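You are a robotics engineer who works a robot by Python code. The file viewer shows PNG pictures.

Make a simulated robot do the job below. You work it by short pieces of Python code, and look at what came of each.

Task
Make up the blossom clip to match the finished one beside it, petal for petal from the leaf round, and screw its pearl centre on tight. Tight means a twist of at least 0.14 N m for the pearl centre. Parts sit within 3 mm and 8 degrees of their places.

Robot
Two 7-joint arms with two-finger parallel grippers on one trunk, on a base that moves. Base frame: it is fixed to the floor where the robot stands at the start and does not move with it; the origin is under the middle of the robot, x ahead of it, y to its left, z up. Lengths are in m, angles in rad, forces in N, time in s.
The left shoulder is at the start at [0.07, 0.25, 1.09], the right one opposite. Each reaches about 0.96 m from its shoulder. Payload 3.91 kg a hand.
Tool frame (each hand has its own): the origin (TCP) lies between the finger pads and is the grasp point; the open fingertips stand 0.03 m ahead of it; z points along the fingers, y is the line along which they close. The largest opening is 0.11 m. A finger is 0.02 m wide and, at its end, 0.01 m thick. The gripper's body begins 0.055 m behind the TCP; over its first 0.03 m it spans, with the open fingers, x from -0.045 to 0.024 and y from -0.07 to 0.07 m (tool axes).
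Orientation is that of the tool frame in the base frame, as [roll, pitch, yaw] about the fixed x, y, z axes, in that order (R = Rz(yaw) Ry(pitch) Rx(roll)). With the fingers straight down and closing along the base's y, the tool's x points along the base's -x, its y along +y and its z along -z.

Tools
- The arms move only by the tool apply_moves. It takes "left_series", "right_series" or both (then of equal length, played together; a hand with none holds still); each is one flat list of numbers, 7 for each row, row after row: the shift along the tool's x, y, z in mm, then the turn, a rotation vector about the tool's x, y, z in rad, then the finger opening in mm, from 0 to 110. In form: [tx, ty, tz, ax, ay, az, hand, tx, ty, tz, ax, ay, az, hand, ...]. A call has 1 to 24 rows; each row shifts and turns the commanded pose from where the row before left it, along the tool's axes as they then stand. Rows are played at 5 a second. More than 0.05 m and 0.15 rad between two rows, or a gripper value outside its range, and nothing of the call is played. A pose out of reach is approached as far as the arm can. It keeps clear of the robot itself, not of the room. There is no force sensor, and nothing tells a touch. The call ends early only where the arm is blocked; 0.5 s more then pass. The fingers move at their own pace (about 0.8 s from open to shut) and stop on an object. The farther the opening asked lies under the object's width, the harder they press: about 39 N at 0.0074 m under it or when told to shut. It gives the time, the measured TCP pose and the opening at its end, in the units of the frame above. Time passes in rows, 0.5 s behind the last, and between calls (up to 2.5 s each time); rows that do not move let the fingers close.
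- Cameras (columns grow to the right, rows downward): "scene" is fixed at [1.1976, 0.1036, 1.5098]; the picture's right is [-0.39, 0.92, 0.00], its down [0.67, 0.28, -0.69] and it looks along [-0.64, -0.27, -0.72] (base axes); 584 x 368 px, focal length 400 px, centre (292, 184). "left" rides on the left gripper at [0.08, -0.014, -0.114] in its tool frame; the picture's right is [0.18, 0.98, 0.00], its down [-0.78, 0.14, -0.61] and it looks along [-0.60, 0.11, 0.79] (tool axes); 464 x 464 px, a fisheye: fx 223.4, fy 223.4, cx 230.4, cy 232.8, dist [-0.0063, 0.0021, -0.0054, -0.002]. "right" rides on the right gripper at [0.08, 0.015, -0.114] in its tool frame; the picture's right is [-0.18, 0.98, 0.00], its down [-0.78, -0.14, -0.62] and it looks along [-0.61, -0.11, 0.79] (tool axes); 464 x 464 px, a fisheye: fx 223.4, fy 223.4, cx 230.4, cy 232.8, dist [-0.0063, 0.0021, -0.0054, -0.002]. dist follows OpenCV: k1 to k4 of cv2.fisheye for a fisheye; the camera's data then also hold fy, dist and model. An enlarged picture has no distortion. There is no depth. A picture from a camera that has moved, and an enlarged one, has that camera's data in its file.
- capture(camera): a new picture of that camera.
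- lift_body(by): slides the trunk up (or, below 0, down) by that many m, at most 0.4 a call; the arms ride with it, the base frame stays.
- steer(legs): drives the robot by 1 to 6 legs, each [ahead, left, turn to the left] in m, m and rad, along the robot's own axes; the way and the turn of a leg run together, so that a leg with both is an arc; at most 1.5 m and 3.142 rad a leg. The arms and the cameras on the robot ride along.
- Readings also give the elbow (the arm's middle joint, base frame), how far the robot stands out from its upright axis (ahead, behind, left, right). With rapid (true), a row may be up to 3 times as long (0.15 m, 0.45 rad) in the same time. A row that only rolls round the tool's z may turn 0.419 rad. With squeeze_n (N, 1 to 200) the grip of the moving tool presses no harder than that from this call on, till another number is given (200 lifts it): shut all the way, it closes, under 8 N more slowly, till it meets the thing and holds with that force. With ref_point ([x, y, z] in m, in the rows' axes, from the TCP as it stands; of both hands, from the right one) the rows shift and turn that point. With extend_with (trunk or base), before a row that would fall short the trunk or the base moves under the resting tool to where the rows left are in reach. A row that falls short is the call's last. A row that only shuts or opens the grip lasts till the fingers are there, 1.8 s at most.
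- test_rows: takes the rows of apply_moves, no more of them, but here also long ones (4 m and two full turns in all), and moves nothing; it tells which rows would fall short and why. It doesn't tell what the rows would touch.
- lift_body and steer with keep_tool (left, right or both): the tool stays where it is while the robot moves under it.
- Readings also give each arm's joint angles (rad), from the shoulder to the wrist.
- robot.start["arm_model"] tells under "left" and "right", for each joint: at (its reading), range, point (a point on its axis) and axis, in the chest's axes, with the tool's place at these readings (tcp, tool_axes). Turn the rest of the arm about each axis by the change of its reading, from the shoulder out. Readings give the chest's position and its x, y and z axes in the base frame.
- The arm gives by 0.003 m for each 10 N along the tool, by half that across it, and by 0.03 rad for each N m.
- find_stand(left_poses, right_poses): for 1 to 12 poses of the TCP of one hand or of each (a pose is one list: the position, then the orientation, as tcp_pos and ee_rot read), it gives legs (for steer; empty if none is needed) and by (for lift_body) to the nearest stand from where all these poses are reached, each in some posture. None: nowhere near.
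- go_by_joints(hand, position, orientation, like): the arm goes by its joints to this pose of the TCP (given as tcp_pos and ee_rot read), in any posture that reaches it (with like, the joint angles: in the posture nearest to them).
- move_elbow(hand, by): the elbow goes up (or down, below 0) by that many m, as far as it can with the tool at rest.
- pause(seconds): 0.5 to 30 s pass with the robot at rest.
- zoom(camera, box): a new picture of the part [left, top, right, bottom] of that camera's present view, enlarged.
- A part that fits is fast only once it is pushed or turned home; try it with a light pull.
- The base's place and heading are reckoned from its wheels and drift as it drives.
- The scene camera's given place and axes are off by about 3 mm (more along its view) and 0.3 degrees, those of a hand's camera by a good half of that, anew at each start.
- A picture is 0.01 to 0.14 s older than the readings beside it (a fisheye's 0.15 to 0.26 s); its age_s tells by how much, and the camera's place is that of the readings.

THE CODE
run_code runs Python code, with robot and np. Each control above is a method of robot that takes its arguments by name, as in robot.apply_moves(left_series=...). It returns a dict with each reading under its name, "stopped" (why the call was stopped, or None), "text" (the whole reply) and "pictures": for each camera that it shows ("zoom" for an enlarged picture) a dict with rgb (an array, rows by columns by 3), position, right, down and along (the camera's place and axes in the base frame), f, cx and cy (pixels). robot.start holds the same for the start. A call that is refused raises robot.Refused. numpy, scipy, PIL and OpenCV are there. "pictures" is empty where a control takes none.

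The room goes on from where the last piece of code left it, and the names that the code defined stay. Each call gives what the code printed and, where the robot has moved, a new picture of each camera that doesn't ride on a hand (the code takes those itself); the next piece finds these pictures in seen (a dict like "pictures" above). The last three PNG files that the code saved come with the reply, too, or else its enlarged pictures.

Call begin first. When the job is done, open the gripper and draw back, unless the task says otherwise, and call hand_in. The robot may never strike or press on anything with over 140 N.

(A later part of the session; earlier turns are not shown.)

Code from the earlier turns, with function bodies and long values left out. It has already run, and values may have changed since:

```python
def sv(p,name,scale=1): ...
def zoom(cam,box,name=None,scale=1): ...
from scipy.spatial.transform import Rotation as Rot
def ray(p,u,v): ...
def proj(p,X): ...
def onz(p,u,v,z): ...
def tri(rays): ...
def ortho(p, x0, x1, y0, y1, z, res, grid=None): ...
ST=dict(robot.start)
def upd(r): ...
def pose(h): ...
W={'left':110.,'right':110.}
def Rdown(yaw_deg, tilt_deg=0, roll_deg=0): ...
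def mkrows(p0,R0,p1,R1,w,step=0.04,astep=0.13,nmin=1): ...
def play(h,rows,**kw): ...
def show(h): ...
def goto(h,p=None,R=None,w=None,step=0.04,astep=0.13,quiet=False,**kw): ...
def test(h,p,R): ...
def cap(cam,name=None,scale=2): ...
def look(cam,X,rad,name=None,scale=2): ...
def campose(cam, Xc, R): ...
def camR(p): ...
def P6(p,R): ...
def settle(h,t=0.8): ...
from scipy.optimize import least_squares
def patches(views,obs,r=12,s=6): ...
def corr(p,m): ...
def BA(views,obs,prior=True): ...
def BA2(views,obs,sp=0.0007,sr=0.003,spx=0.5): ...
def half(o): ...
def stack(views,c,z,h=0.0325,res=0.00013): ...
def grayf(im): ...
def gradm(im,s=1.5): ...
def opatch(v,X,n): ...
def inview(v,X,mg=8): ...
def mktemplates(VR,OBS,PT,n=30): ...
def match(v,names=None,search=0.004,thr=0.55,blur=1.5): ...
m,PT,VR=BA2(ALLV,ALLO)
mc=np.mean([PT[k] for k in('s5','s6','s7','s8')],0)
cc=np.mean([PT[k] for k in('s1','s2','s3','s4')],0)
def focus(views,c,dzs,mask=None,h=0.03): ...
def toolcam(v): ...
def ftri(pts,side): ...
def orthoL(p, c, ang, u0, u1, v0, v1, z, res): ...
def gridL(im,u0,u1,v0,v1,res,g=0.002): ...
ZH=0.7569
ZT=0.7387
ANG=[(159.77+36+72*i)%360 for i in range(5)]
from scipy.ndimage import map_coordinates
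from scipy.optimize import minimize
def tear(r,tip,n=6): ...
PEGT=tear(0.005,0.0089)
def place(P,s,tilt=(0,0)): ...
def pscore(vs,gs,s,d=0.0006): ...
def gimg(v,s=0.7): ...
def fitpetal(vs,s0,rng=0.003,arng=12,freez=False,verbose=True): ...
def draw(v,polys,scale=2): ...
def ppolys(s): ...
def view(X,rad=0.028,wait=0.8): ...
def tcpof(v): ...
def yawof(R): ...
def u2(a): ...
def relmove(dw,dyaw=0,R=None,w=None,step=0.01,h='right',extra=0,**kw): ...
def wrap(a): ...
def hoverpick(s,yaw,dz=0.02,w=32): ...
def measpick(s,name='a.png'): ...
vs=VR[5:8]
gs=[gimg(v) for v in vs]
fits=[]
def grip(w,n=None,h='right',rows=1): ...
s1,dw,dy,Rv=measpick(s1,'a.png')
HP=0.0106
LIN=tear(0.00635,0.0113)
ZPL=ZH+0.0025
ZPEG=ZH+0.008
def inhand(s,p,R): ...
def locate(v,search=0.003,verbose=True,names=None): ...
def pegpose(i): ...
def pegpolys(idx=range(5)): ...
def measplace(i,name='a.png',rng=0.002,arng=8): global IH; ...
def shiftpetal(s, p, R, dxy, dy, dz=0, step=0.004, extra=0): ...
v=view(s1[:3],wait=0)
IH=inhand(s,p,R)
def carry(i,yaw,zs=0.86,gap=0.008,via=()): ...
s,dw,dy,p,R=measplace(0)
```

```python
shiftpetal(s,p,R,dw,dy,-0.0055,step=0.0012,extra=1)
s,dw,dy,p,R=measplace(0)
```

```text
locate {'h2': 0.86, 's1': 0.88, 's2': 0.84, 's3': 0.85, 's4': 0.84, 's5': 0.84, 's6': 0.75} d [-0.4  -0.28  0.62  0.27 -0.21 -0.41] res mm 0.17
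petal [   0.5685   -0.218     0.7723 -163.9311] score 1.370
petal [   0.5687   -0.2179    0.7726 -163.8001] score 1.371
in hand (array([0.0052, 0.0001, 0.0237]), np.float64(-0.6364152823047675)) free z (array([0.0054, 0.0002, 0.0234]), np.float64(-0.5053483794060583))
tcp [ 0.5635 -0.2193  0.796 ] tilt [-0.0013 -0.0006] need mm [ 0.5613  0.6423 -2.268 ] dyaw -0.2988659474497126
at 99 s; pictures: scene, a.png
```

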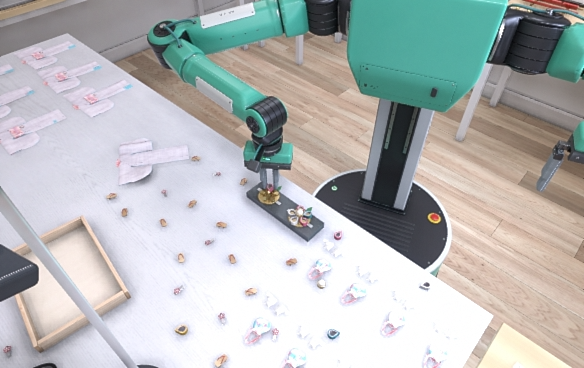

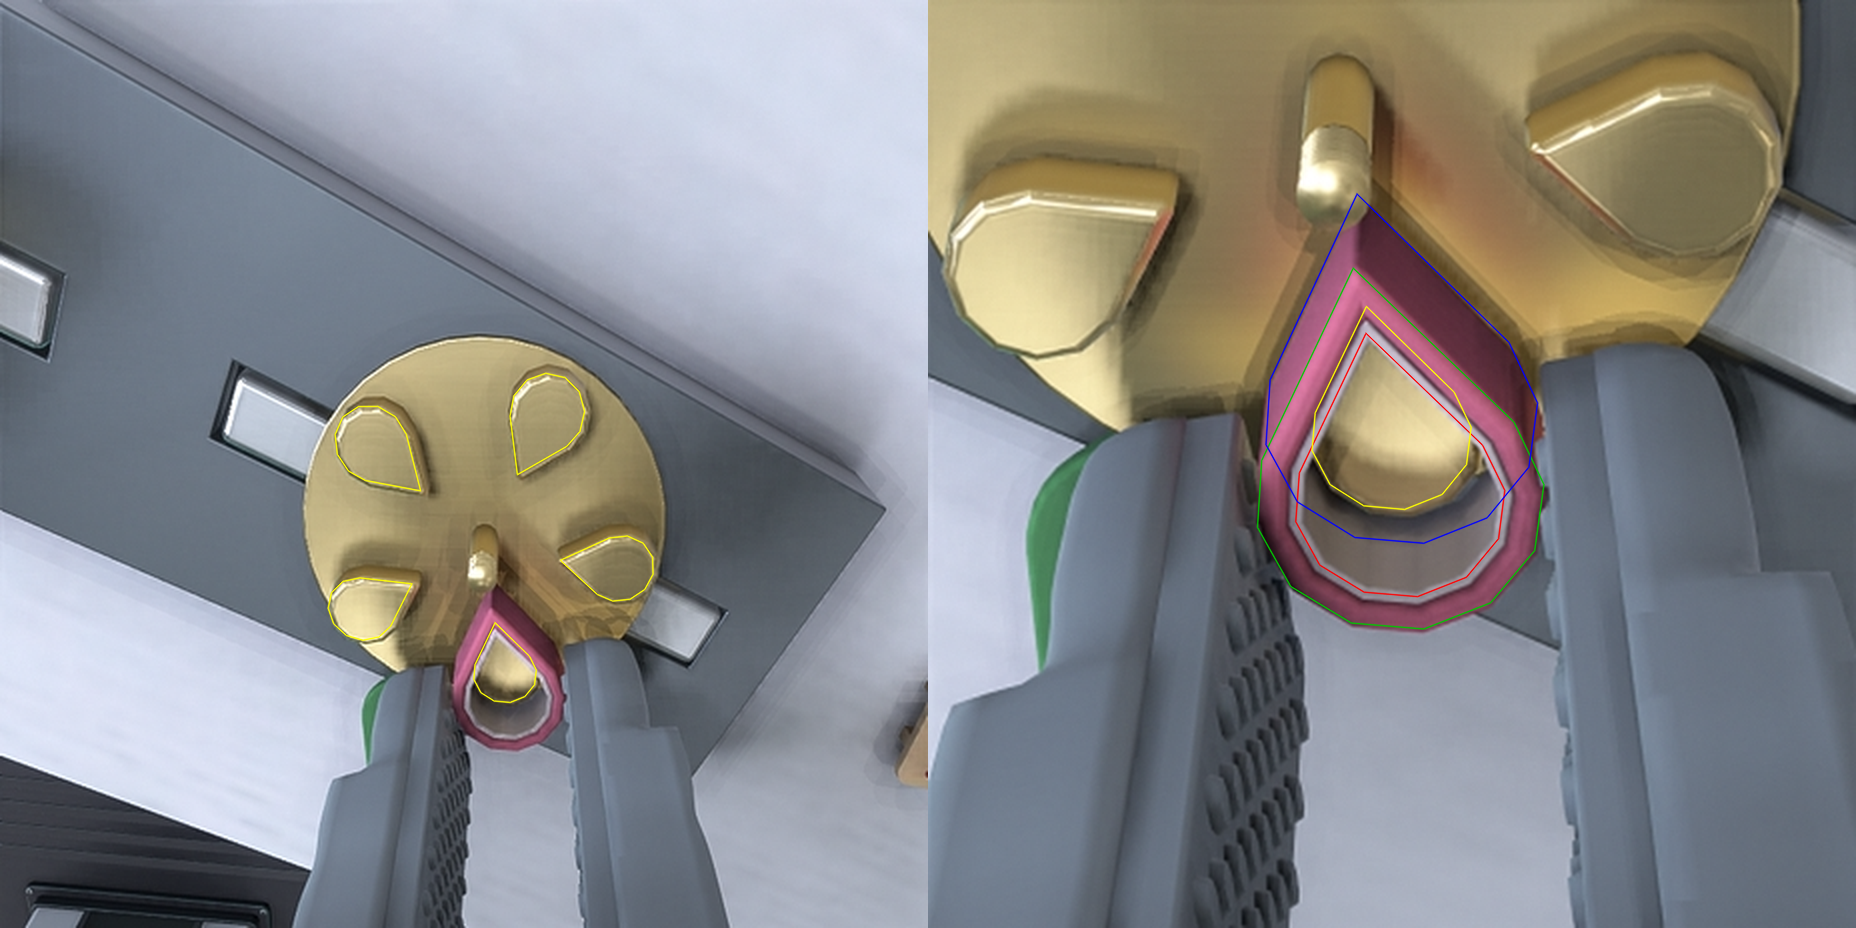

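```python
shiftpetal(s,p,R,dw*0.6,0,dw[2]-0.002,step=0.001,extra=1)
s,dw,dy,p,R=measplace(0)
```

```text
locate {'h2': 0.86, 's1': 0.87, 's2': 0.82, 's3': 0.85, 's4': 0.84, 's5': 0.85, 's6': 0.77} d [-0.52  0.51 -0.51 -0.02 -1.89 -0.83] res mm 0.1
petal [   0.5692   -0.2165    0.769  -164.0076] score 1.493
petal [   0.5693   -0.2165    0.7692 -164.0258] score 1.494
in hand (array([0.0052, 0.0001, 0.0237]), np.float64(-0.7287461455338757)) free z (array([0.0054, 0.0002, 0.0235]), np.float64(-0.7470254656274449))
tcp [ 0.5641 -0.2179  0.7927] tilt [0.0004 0.0005] need mm [-0.1219 -0.7663  0.9842] dyaw -0.22243146530695412
at 101 s; pictures: scene, a.png
```

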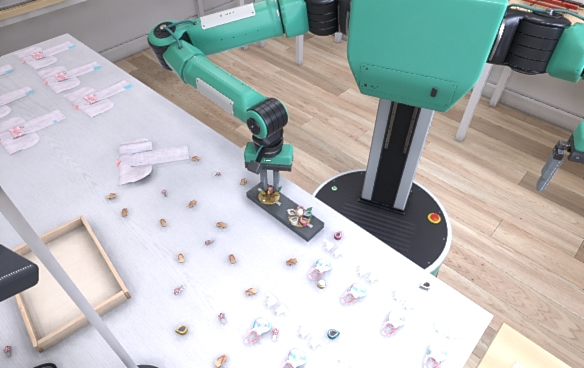

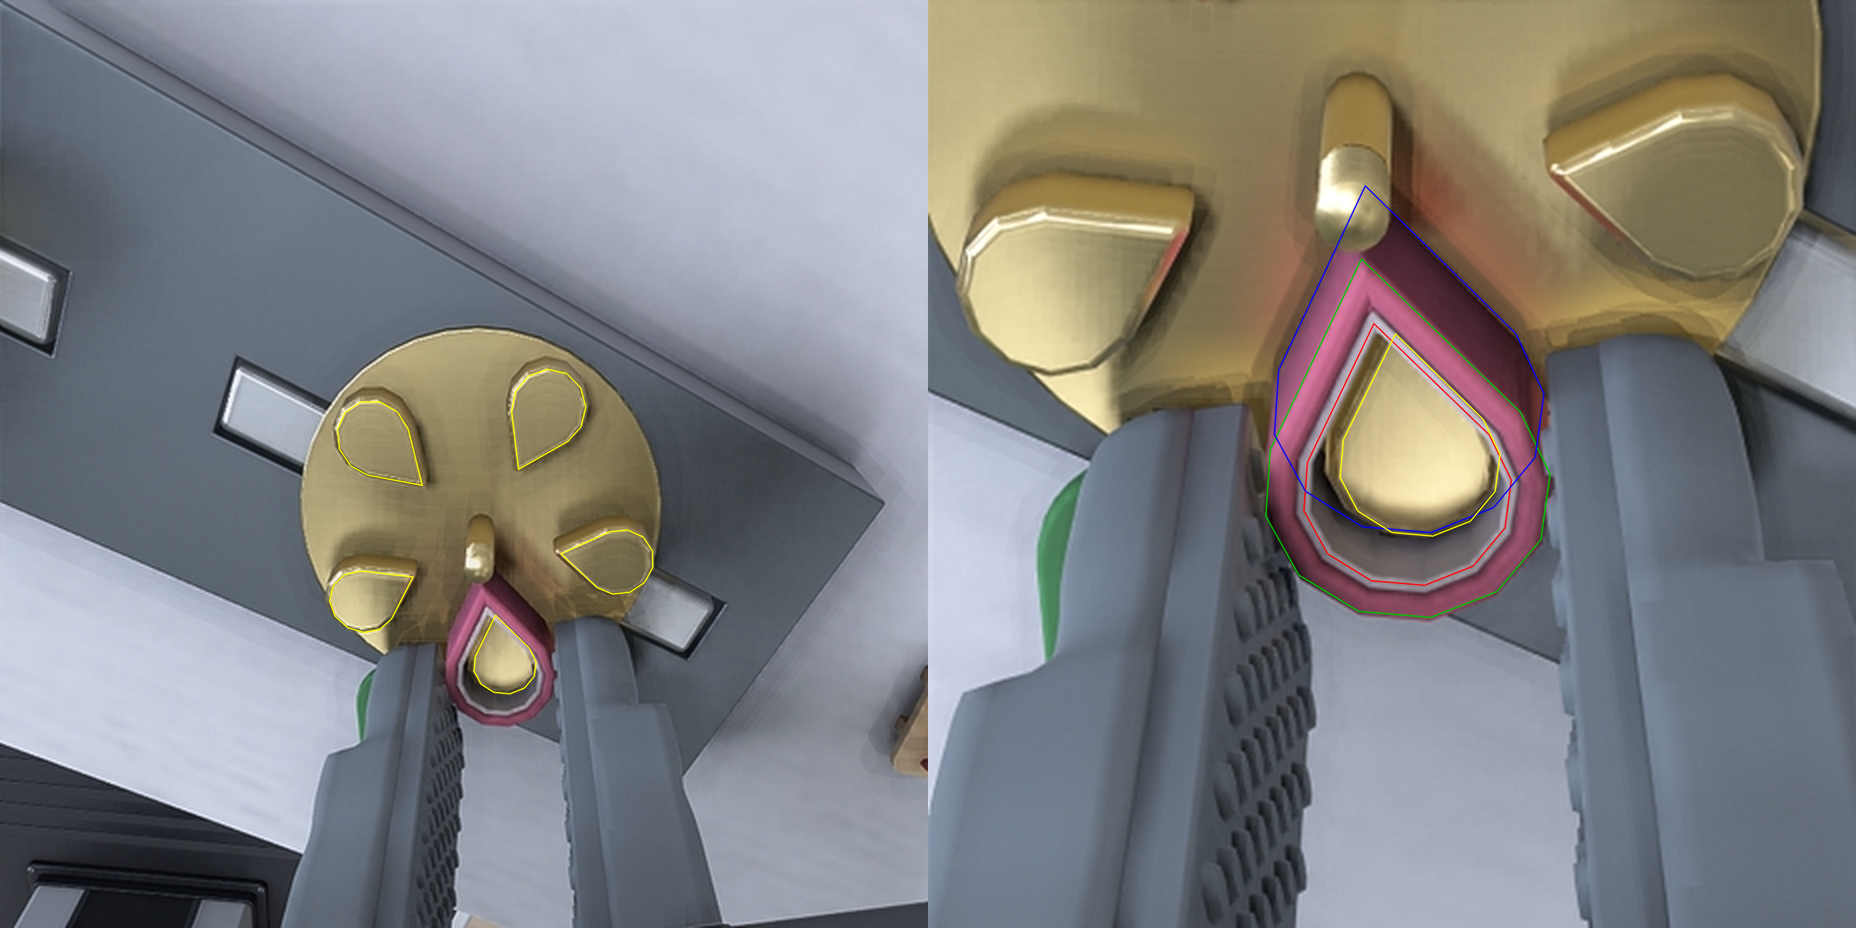

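```python
shiftpetal(s,p,R,dw*0.5,0,0.0045,step=0.001,extra=1)
s,dw,dy,p,R=measplace(0)
```

```text
locate {'h2': 0.86, 's1': 0.85, 's2': 0.88, 's3': 0.88, 's4': 0.9, 's5': 0.86, 's6': 0.78} d [-0.6   0.16 -0.75  0.01 -1.14 -0.75] res mm 0.1
petal [   0.5696   -0.2175    0.7723 -164.1997] score 1.366
petal [   0.5698   -0.2175    0.7727 -164.1276] score 1.367
in hand (array([0.0052, 0.0001, 0.0237]), np.float64(-0.8977446475251156)) free z (array([0.0054, 0.0002, 0.0234]), np.float64(-0.8255575340675705))
tcp [ 0.5646 -0.2189  0.7961] tilt [-0.0027 -0.0002] need mm [-0.4915  0.2413 -2.3235] dyaw -0.030246006372408374
at 103 s; pictures: scene, a.png
```

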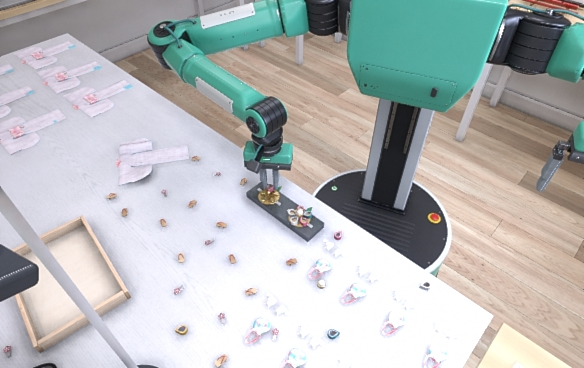

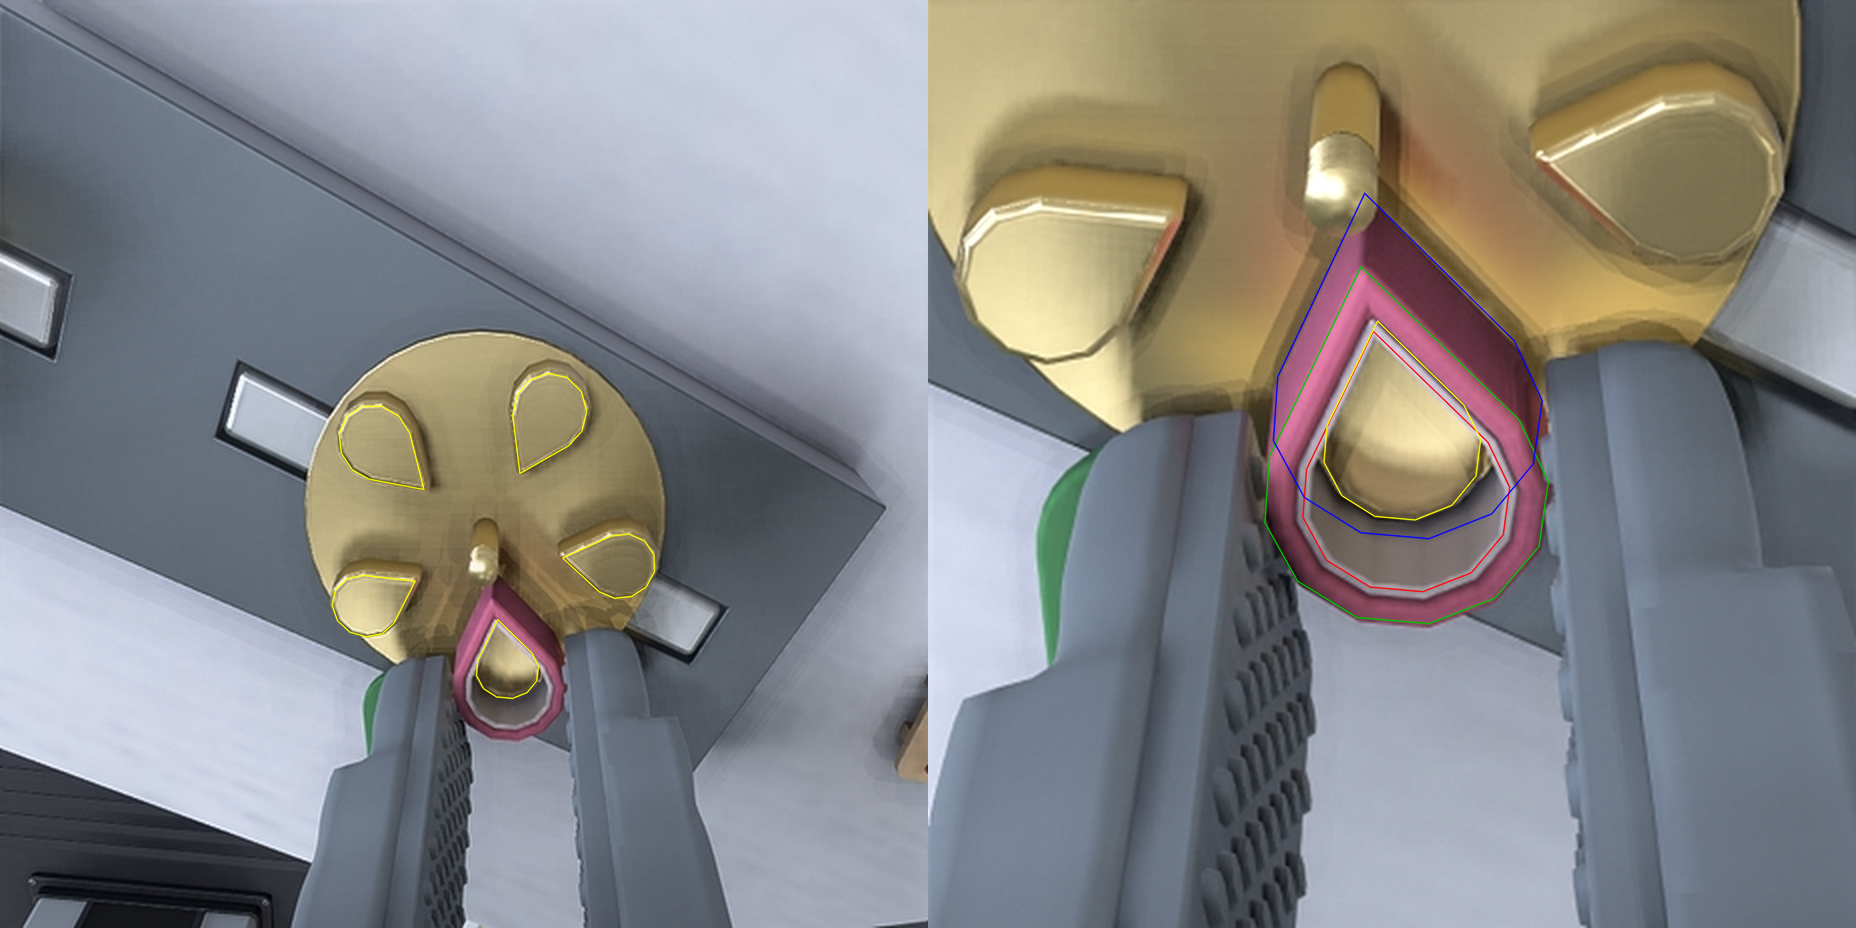

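```python
shiftpetal(s,p,R,dw*0.5,0,-0.0075,step=0.001,extra=2)
s,dw,dy,p,R=measplace(0,'b.png')
shiftpetal(s,p,R,dw*0,0,0.0075,step=0.001,extra=1)
s,dw,dy,p,R=measplace(0)
```

```text
locate {'h2': 0.86, 's1': 0.8, 's2': 0.86, 's3': 0.86, 's4': 0.86, 's5': 0.86, 's6': 0.77} d [-0.86  0.3  -0.51 -0.25 -3.21  0.34] res mm 0.09
petal [   0.5695   -0.2171    0.7688 -164.089 ] score 1.531
petal [   0.5695   -0.2171    0.7688 -164.0683] score 1.531
in hand (array([0.0052, 0.0001, 0.0237]), np.float64(-0.8096774910941349)) free z (array([0.0052, 0.0001, 0.0237]), np.float64(-0.7889988728684045))
tcp [ 0.5644 -0.2185  0.7925] tilt [0.0012 0.0014] need mm [-0.411  -0.2434  1.1925] dyaw -0.14105189285987763
locate {'h2': 0.86, 's1': 0.9, 's2': 0.83, 's3': 0.86, 's4': 0.86, 's5': 0.86, 's6': 0.77} d [-0.22  0.37  0.47 -0.64 -2.11  0.39] res mm 0.12
petal [   0.5692   -0.2166    0.7726 -163.6626] score 1.394
petal [   0.5691   -0.2166    0.7724 -163.6251] score 1.395
in hand (array([0.0052, 0.0001, 0.0237]), np.float64(-0.41188868908909626)) free z (array([0.0051, 0.0001, 0.0239]), np.float64(-0.3743834304975735))
tcp [ 0.5642 -0.218   0.7963] tilt [-0.0012 -0.0004] need mm [-0.1185 -0.6965 -2.5827] dyaw -0.5673982536656013
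at 109 s; pictures: scene, b.png, a.png
```

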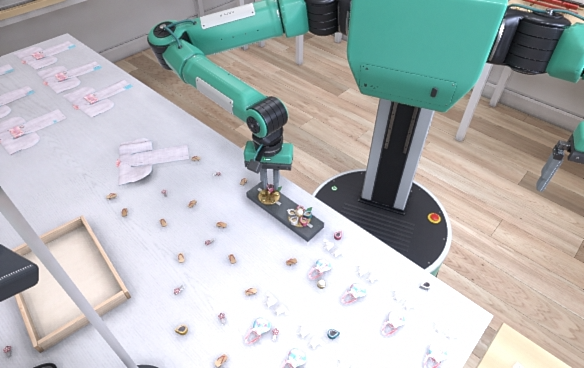

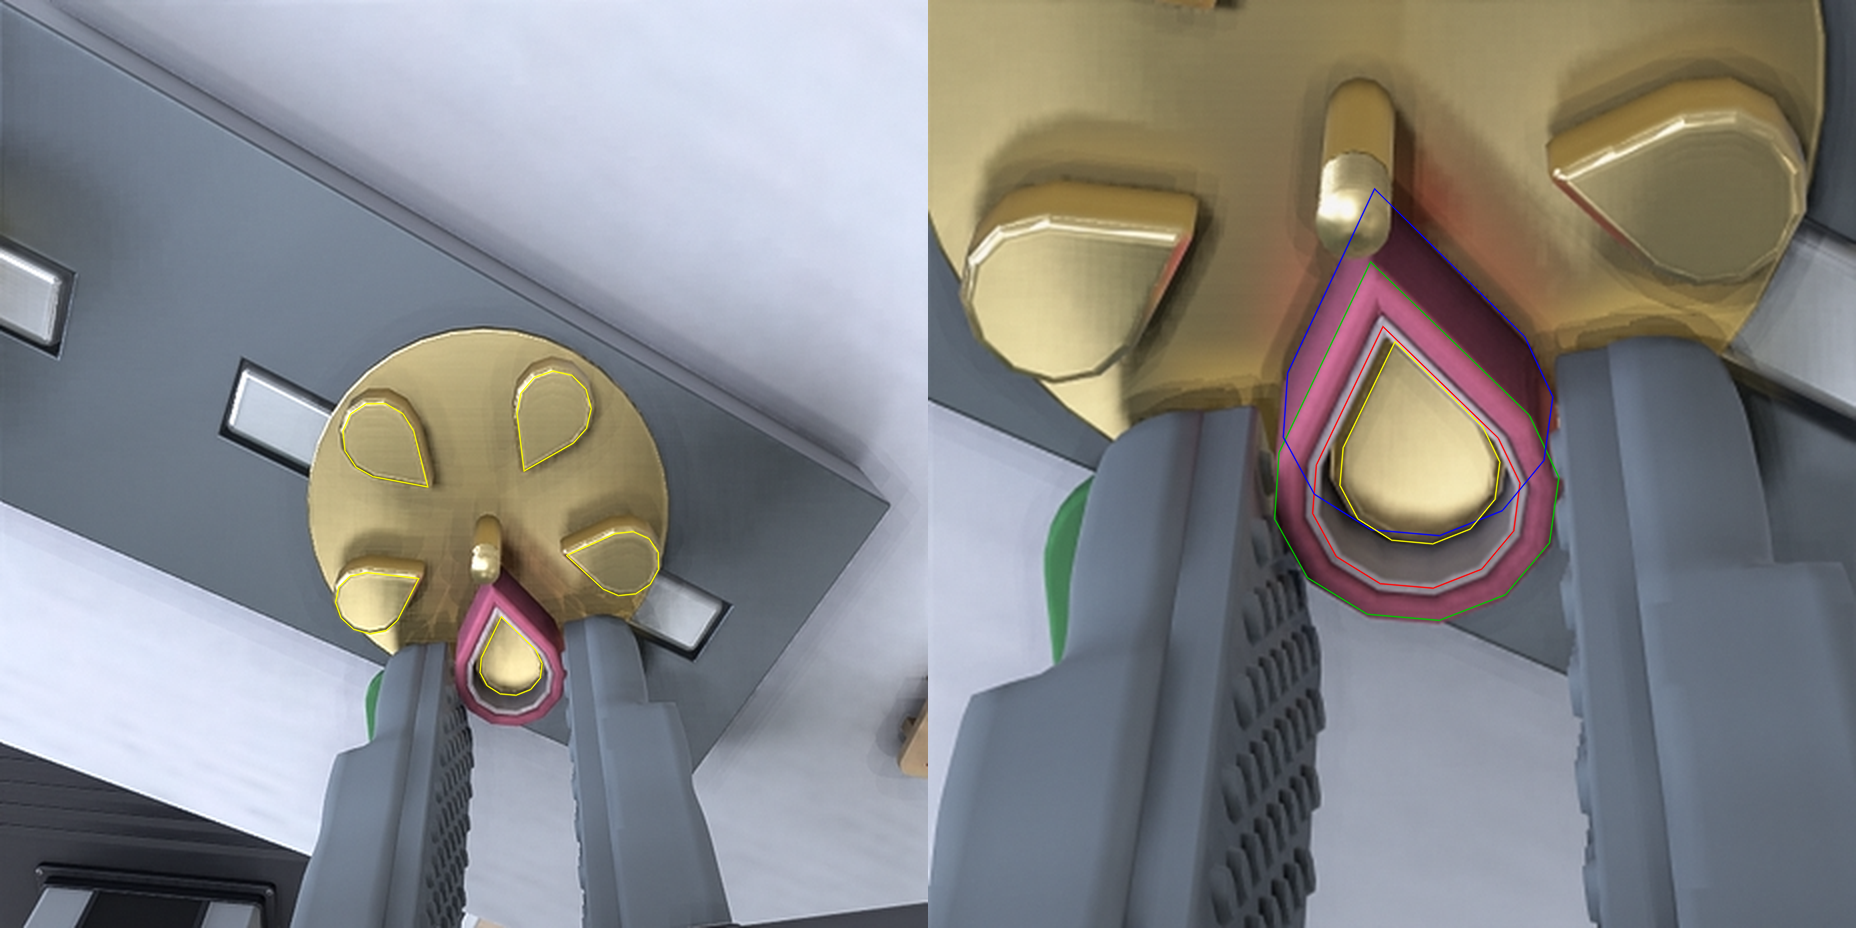

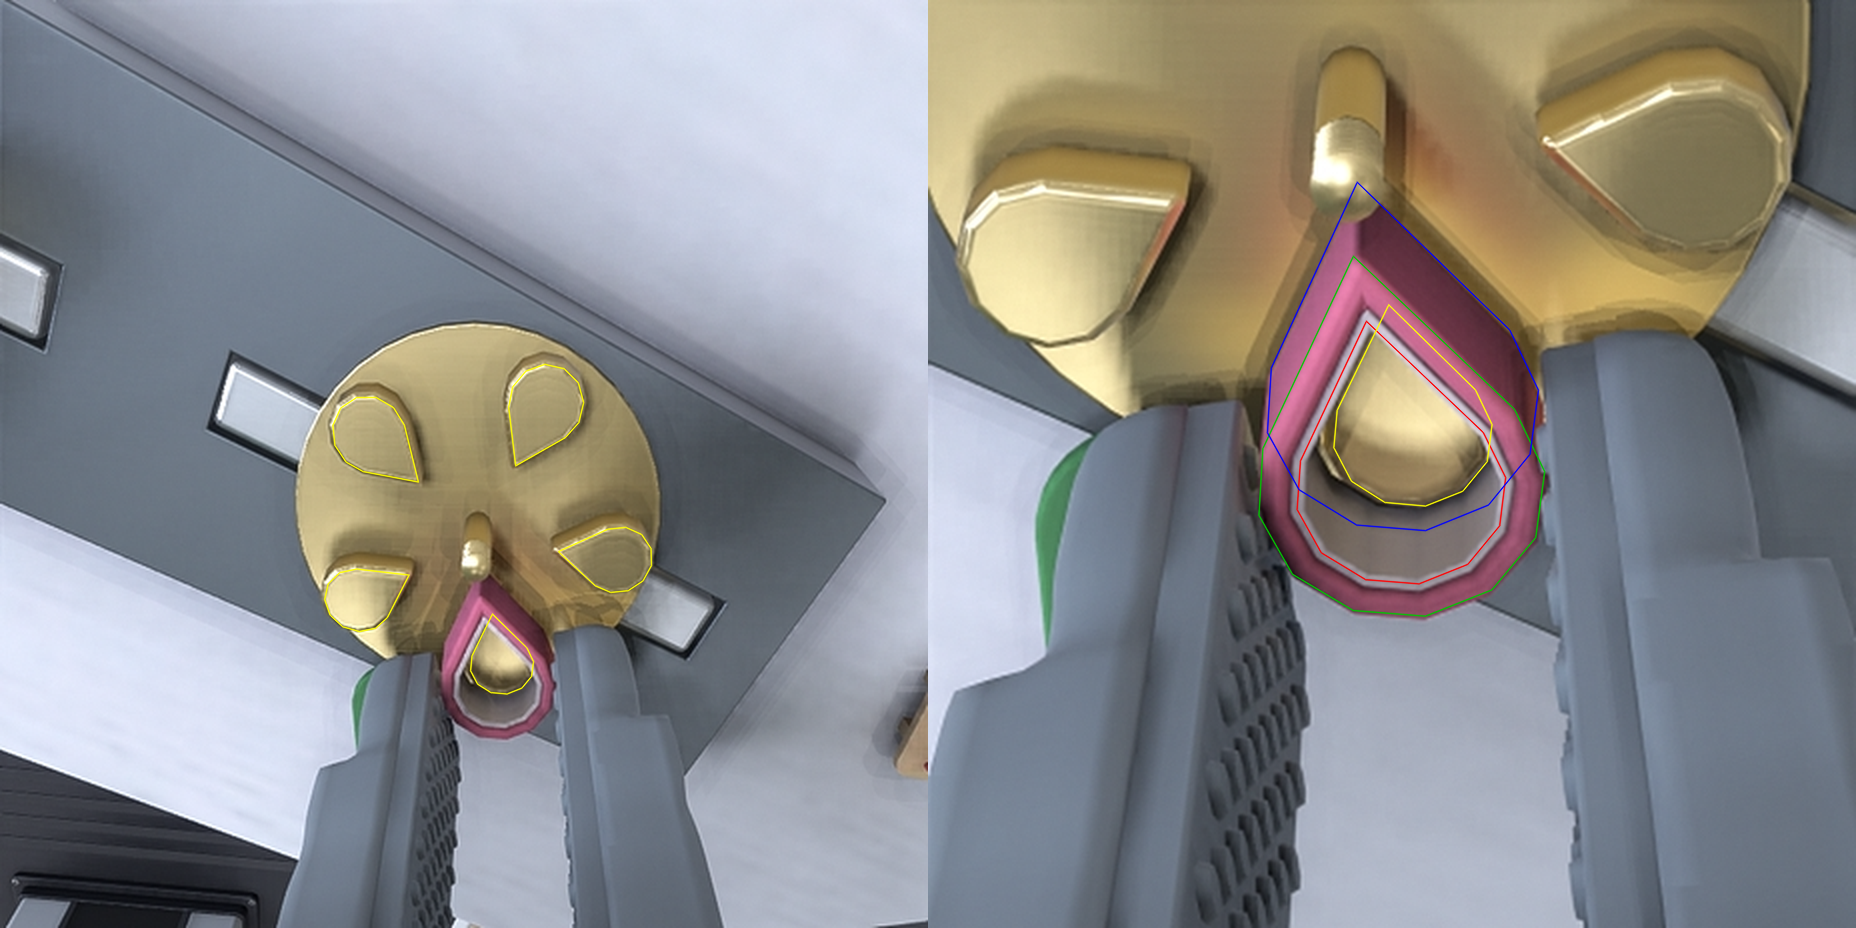

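```python
shiftpetal(s,p,R,dw*0.6,0,-0.0038,step=0.001,extra=1)
grip(24); settle('right',0.5)
relmove([0,0,0.03],0,R,step=0.006)
def check(idx,name='a.png'):
    v1=locate(view(cc+[0,0,0.004],0.06))
    z=look('right',cc+[0,0,0.008],0.034); v2=dict(z)
    for k in('position','right','down','along'): v2[k]=v1[k]
    pl=[]
    for i in idx:
        t=pegpose(i); s=fitpetal(v2,[t[0],t[1],ZPL+HP,t[3]],rng=0.001,arng=4,verbose=False)
        sf=fitpetal(v2,s,rng=0.0005,arng=0,freez=True,verbose=False)
        print(i,'off mm',np.round((s[:2]-t[:2])*1000,2),'deg %.1f'%wrap(s[3]-t[3]),'| free',np.round((sf[:3]-[t[0],t[1],ZPL+HP])*1000,2))
        pl+=ppolys(s)[:1]
    sv(draw(v2,pl+pegpolys([i for i in range(5) if i not in idx])),name)
    return v2
v=check([0])
```

```text
width 0.024
locate {'h2': 0.86, 's1': 0.83, 's2': 0.85, 's3': 0.85, 's4': 0.86, 's5': 0.84, 's6': 0.77} d [-0.18 -0.4   0.17  0.48  0.25 -1.1 ] res mm 0.12
0 off mm [ 0.87 -0.35] deg -0.4 | free [ 0.77 -0.36 -0.23]
at 113 s; pictures: scene, a.png
```

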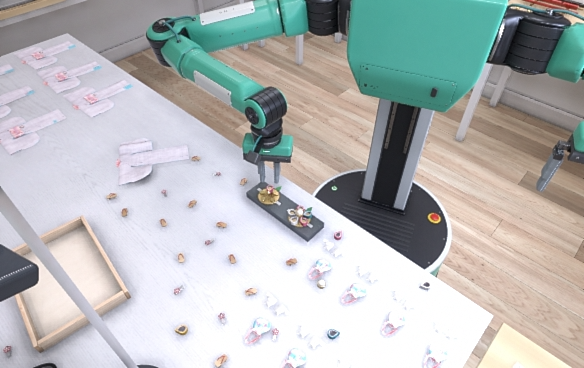

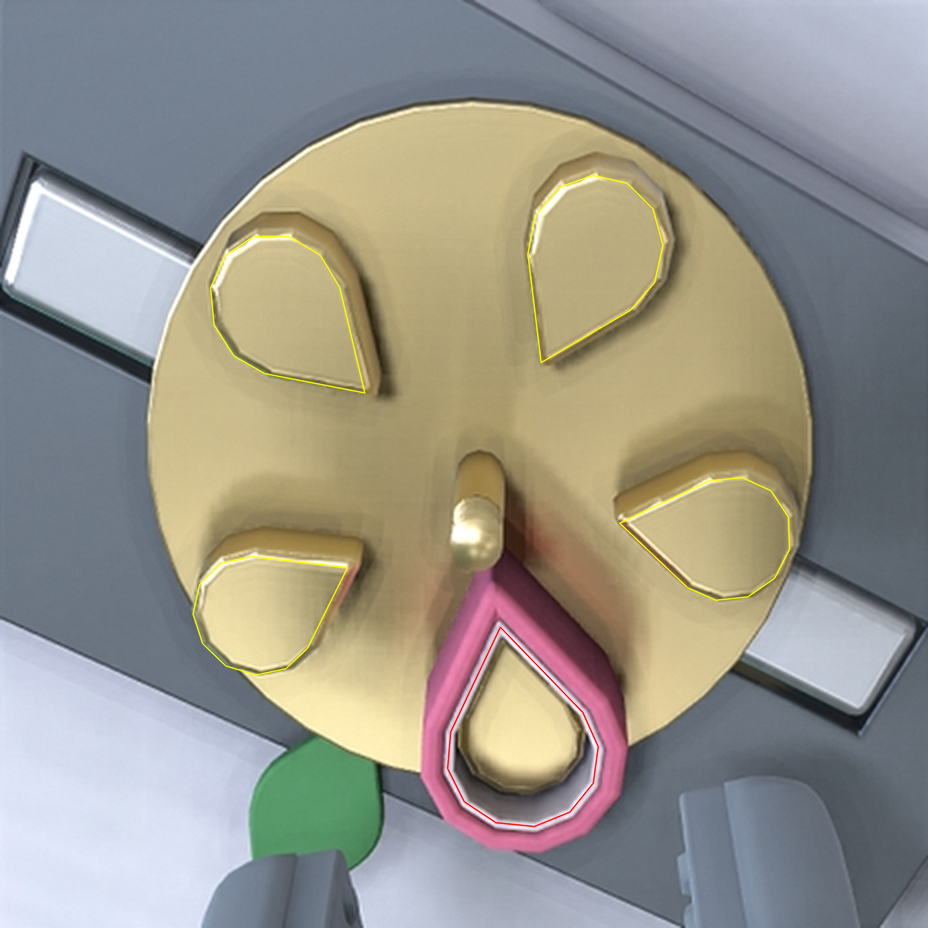

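```python
goto('left',[0.50,0.55,1.05],Rdown(0))
goto('right',[0.57,-0.21,0.88],quiet=True)
test('right',[0.682,0.203,0.86],Rdown(-200))
goto('right',[0.682,0.203,0.86],Rdown(-200),w=32)
v=view([0.682,0.203,ZT+0.006],0.04); sv(v,'a.png',2)
```

```text
left t 115.0 pos [0.4999 0.5514 1.0474] yaw -0.09 z [-0.004   0.0006 -1.    ] w 0.1102 q [ 1.77  1.68 -1.31  2.08  1.78 -1.98  0.44]
every row is in reach
right t 118.8 pos [0.6841 0.2062 0.8629] yaw 160.12 z [-0.005   0.0067 -1.    ] w 0.0319 q [ 1.41 -0.12 -1.45  1.28 -1.76  1.65  1.73]
at 120 s; pictures: scene, a.png
```

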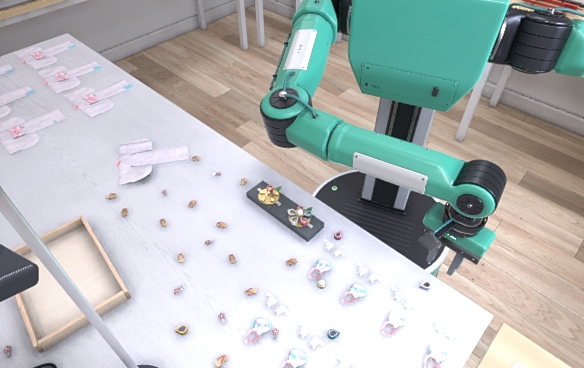

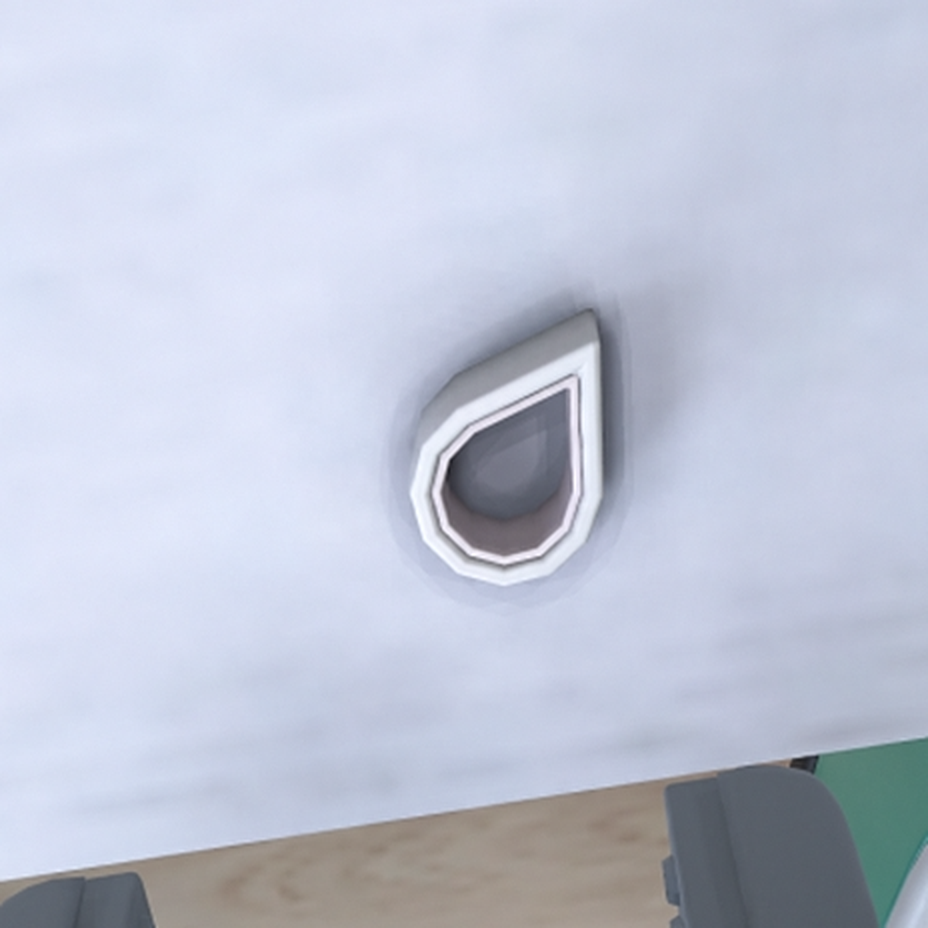

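```python
def guess(v,cu,tu,sc=2):
    c=onz(v,cu[0]/sc,cu[1]/sc,ZT+HP); t=onz(v,tu[0]/sc,tu[1]/sc,ZT+HP)
    return fitpetal(v,[*c,np.degrees(np.arctan2(*(c-t)[1::-1]))],rng=0.002)
sA=guess(v,(506,488),(577,377))
s1,dw,dy,Rv=hoverpick(sA,sA[3])
```

```text
petal [  0.6813   0.1992   0.7493 120.1785] score 1.381
right t 122.9 pos [0.6769 0.2026 0.7937] yaw 120.24 z [ 0.0001 -0.0034 -1.    ] w 0.0319 q [ 1.3  -0.12 -1.5   1.28 -1.87  1.59  2.42]
petal [  0.6821   0.1996   0.7493 119.8257] score 1.608
petal [  0.682    0.2      0.7484 119.9147] score 1.622
tcp(cam) [0.6771 0.2025 0.7938] reading [0.677  0.2026 0.7938] yaw 120.31888636438332 z [ 0.0006 -0.0051 -1.    ] 
 need mm [  2.3094   1.7945 -22.1449] dyaw -0.49318343170649825
at 124 s; pictures: scene, a.png
```

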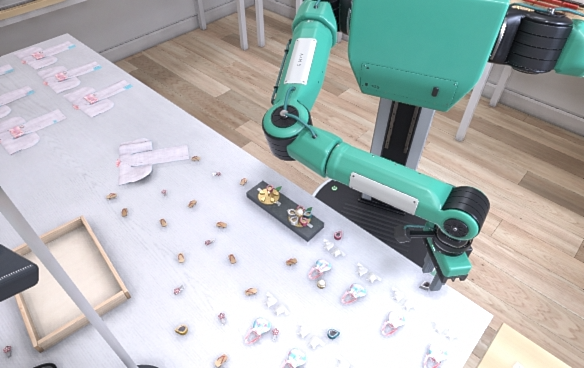

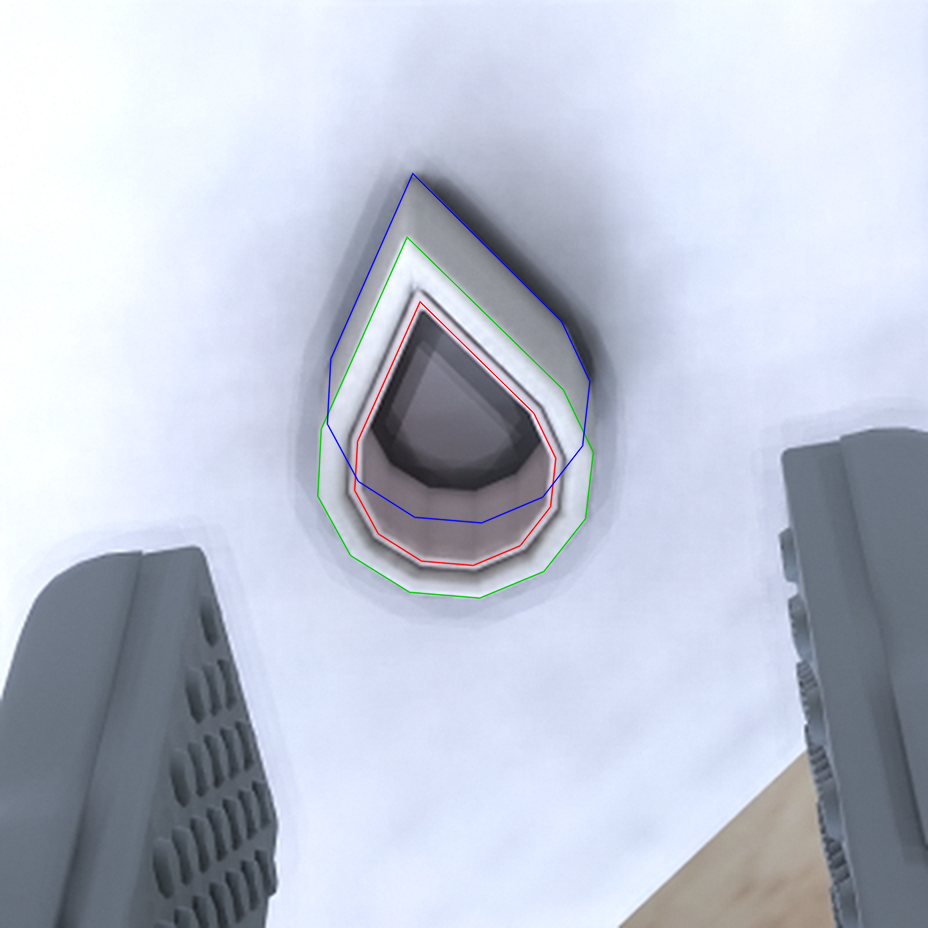

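```python
OFF=0.006
def measpick(s,name='a.png'):
    v=view(np.array(s[:3]))
    s1=fitpetal(v,[s[0],s[1],ZT+HP-0.0005,s[3]],rng=0.003,arng=8,verbose=False)
    s2=fitpetal(v,s1,rng=0.0005,arng=0,freez=True)
    if abs(s2[2]-s1[2])<0.0025: s1=0.3*s1+0.7*s2
    p,R=tcpof(v)
    tgt=np.array([s1[0],s1[1],s1[2]+0.023])+OFF*u2(s1[3])
    dy=wrap(2*(s1[3]-yawof(R)))/2
    print('tcp(cam)',p,'tilt',R.as_matrix()[:2,2],'in hand',inhand(s1,p,R),'\n need mm',(tgt-p)*1000,'dyaw %.2f'%dy)
    sv(draw(v,ppolys(s1)),name)
    return s1,tgt-p,dy,R
def pickdown(s1,dw,dy,Rv):
    global IH
    relmove([dw[0],dw[1],dw[2]+0.013],dy,Rv,step=0.006,extra=1)
    relmove([0,0,-0.013],0,Rv,step=0.005,extra=1)
    s1,dw,dy,Rv=measpick(s1,'b.png')
    if np.abs(dw).max()>0.003: print('too far off'); return s1
    if np.abs(dw).max()>0.0004: relmove(dw,dy,Rv,step=0.002,extra=1)
    grip(0,10); settle('right',0.5)
    s1,dw,dy,Rv=measpick(s1,'c.png')
    relmove([0,0,0.02],0,Rv,step=0.007)
    v=view(s1[:3]+[0,0,0.02]); p,R=tcpof(v)
    s=fitpetal(v,s1+[0,0,0.02,0],rng=0.002,arng=8); s=fitpetal(v,s,rng=0.0005,arng=0,freez=True)
    IH=inhand(s,p,R); print('IH',IH,ST['right_width']); sv(draw(v,ppolys(s)),'a.png')
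    return s
s=pickdown(s1,dw,dy,Rv)
```

```text
petal [  0.6822   0.2016   0.7481 119.9126] score 1.602
tcp(cam) [0.6808 0.2054 0.7701] tilt [-0.0046  0.0041] in hand (array([0.0042, 0.0007, 0.0217]), np.float64(0.08437265816596096)) 
 need mm [-1.6005  1.3279  1.2543] dyaw 0.08
width 0.017
petal [  0.6808   0.2004   0.7476 120.2058] score 1.276
tcp(cam) [0.6778 0.2059 0.7707] tilt [-0.0027  0.0015] in hand (array([0.0065, 0.0001, 0.0228]), np.float64(0.3328328634687523)) 
 need mm [ 0.1118 -0.4809  0.2133] dyaw 0.33
petal [  0.6798   0.201    0.768  119.5754] score 0.176
petal [  0.6802   0.2002   0.7698 119.0878] score 0.186
IH (array([0.0079, 0.0014, 0.0206]), np.float64(-0.7771301304267695)) 0.017
at 132 s; pictures: scene, b.png, c.png, a.png
```

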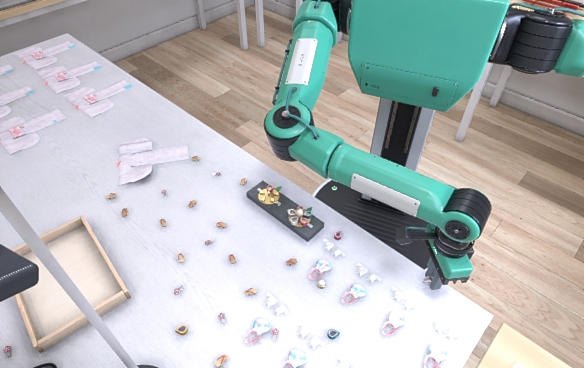

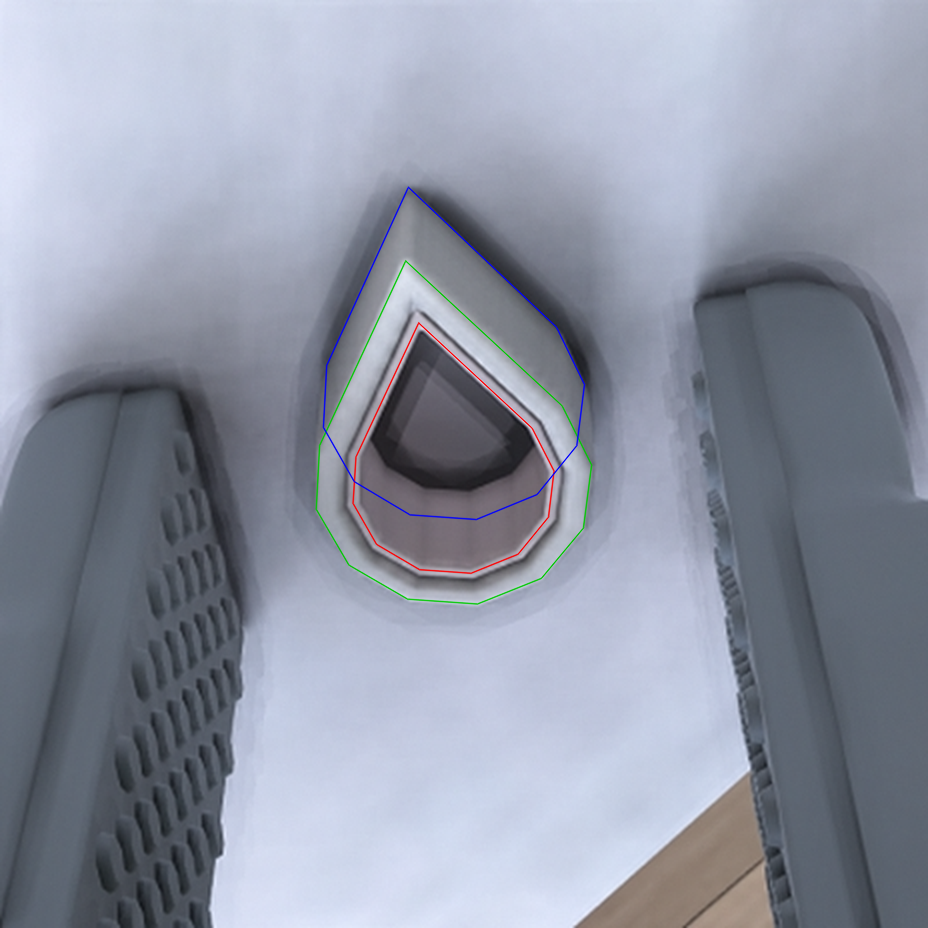

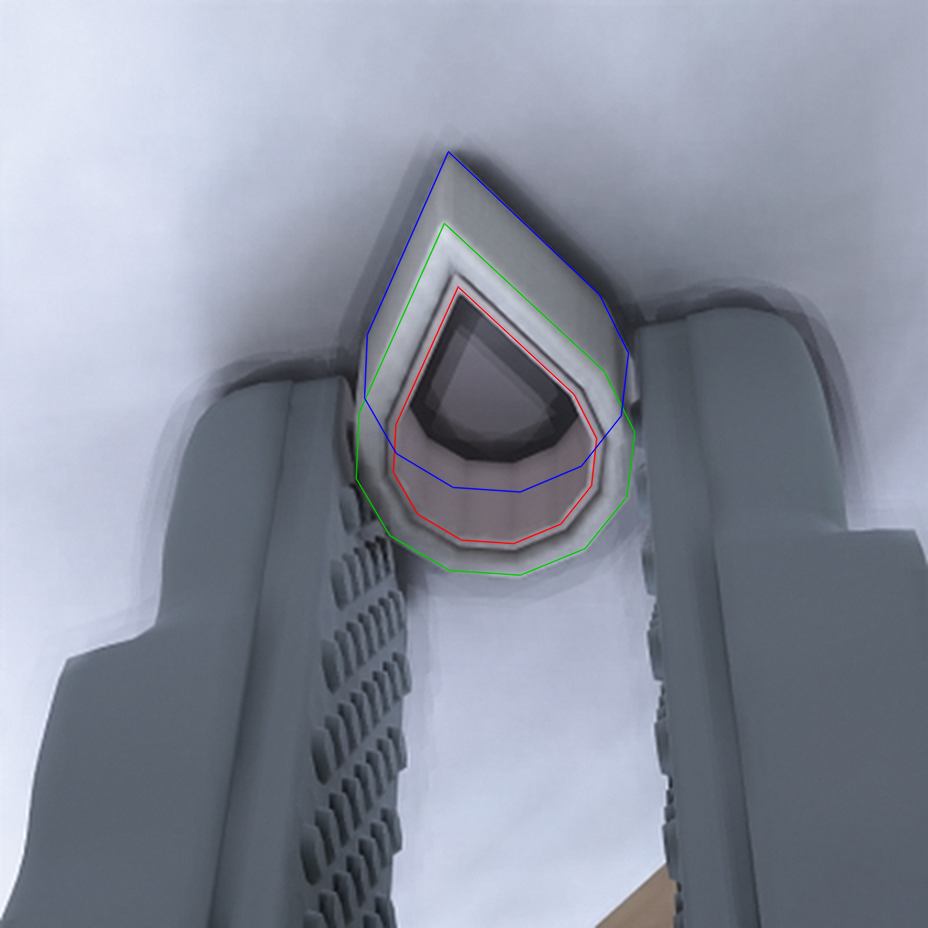

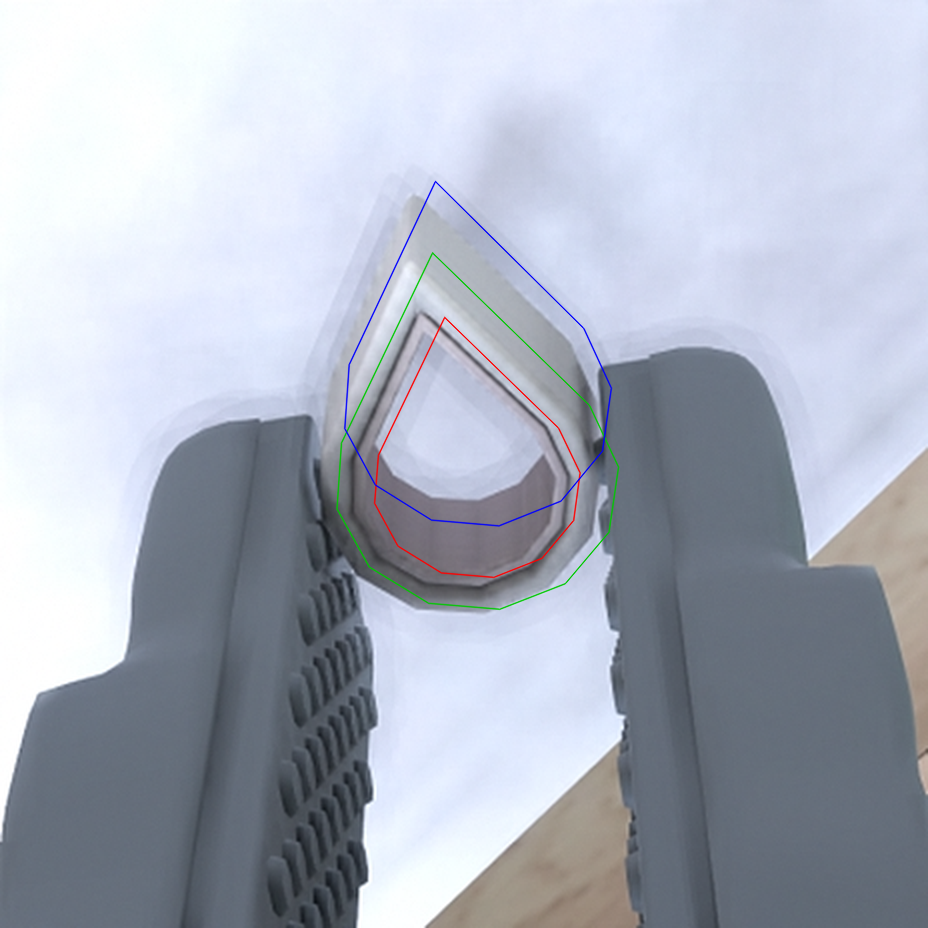

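```python
def pscore(vs,gs,s,d=0.0006):
    tot=0
    for v,g in zip(vs,gs):
        I=[]
        for k in (0,0.00052,-d,0.00052+d):
            uv=proj(v,place(LIN[1]+k*LIN[2],s)); I.append(map_coordinates(g,[uv[:,1]-0.5,uv[:,0]-0.5],order=1,mode='nearest'))
        tot+=np.mean(np.tanh((I[0]-I[1])*3)+0.6*np.tanh(np.maximum(I[0]-I[2],-0.03)*2)+0.6*np.tanh((I[3]-I[1])*3))
    return tot/len(vs)
v=view(s[:3],wait=0); p,R=tcpof(v)
s=fitpetal(v,[*(p+R.apply([0.0065,0.0001,0.0228])),yawof(R)],rng=0.002,arng=8); sf=fitpetal(v,s,rng=0.0005,arng=0,freez=True)
print(inhand(s,p,R),inhand(sf,p,R)); sv(draw(v,ppolys(s)),'b.png')
IH=inhand(s,p,R)
carry(1,ANG[1]-360-IH[1],via=(-170,))
s,dw,dy,p,R=measplace(1)
```

```text
petal [  0.6807   0.202    0.7677 120.2542] score 1.318
petal [  0.6809   0.2014   0.7687 120.2507] score 1.361
(array([0.0066, 0.    , 0.0228]), np.float64(0.3892716691489113)) (array([0.0071, 0.0001, 0.0217]), np.float64(0.38572439146344095))
right t 139.8 pos [ 0.5883 -0.2393  0.8075] yaw -92.68 z [ 0.0004 -0.005  -1.    ] w 0.017 q [ 1.3   1.06 -1.53  2.18 -1.79  1.49 -0.4 ]
locate {'h1': 0.78, 'lf': 0.88, 's3': 0.87, 's4': 0.86} d [-0.02  1.02 -1.11 -1.1  -0.3  -0.09] res mm 0.31
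petal [  0.5866  -0.2315   0.785  -92.5317] score 1.617
petal [  0.5867  -0.2313   0.7854 -92.4239] score 1.626
in hand (array([0.0069, 0.    , 0.0228]), np.float64(0.16435395434677957)) free z (array([0.0072, 0.0001, 0.0223]), np.float64(0.27215220091215997))
tcp [ 0.5862 -0.2383  0.8078] tilt [ 0.001  -0.0059] need mm [  1.4497  -0.772  -14.9566] dyaw 0.3017403661028766
at 141 s; pictures: scene, b.png, a.png
```

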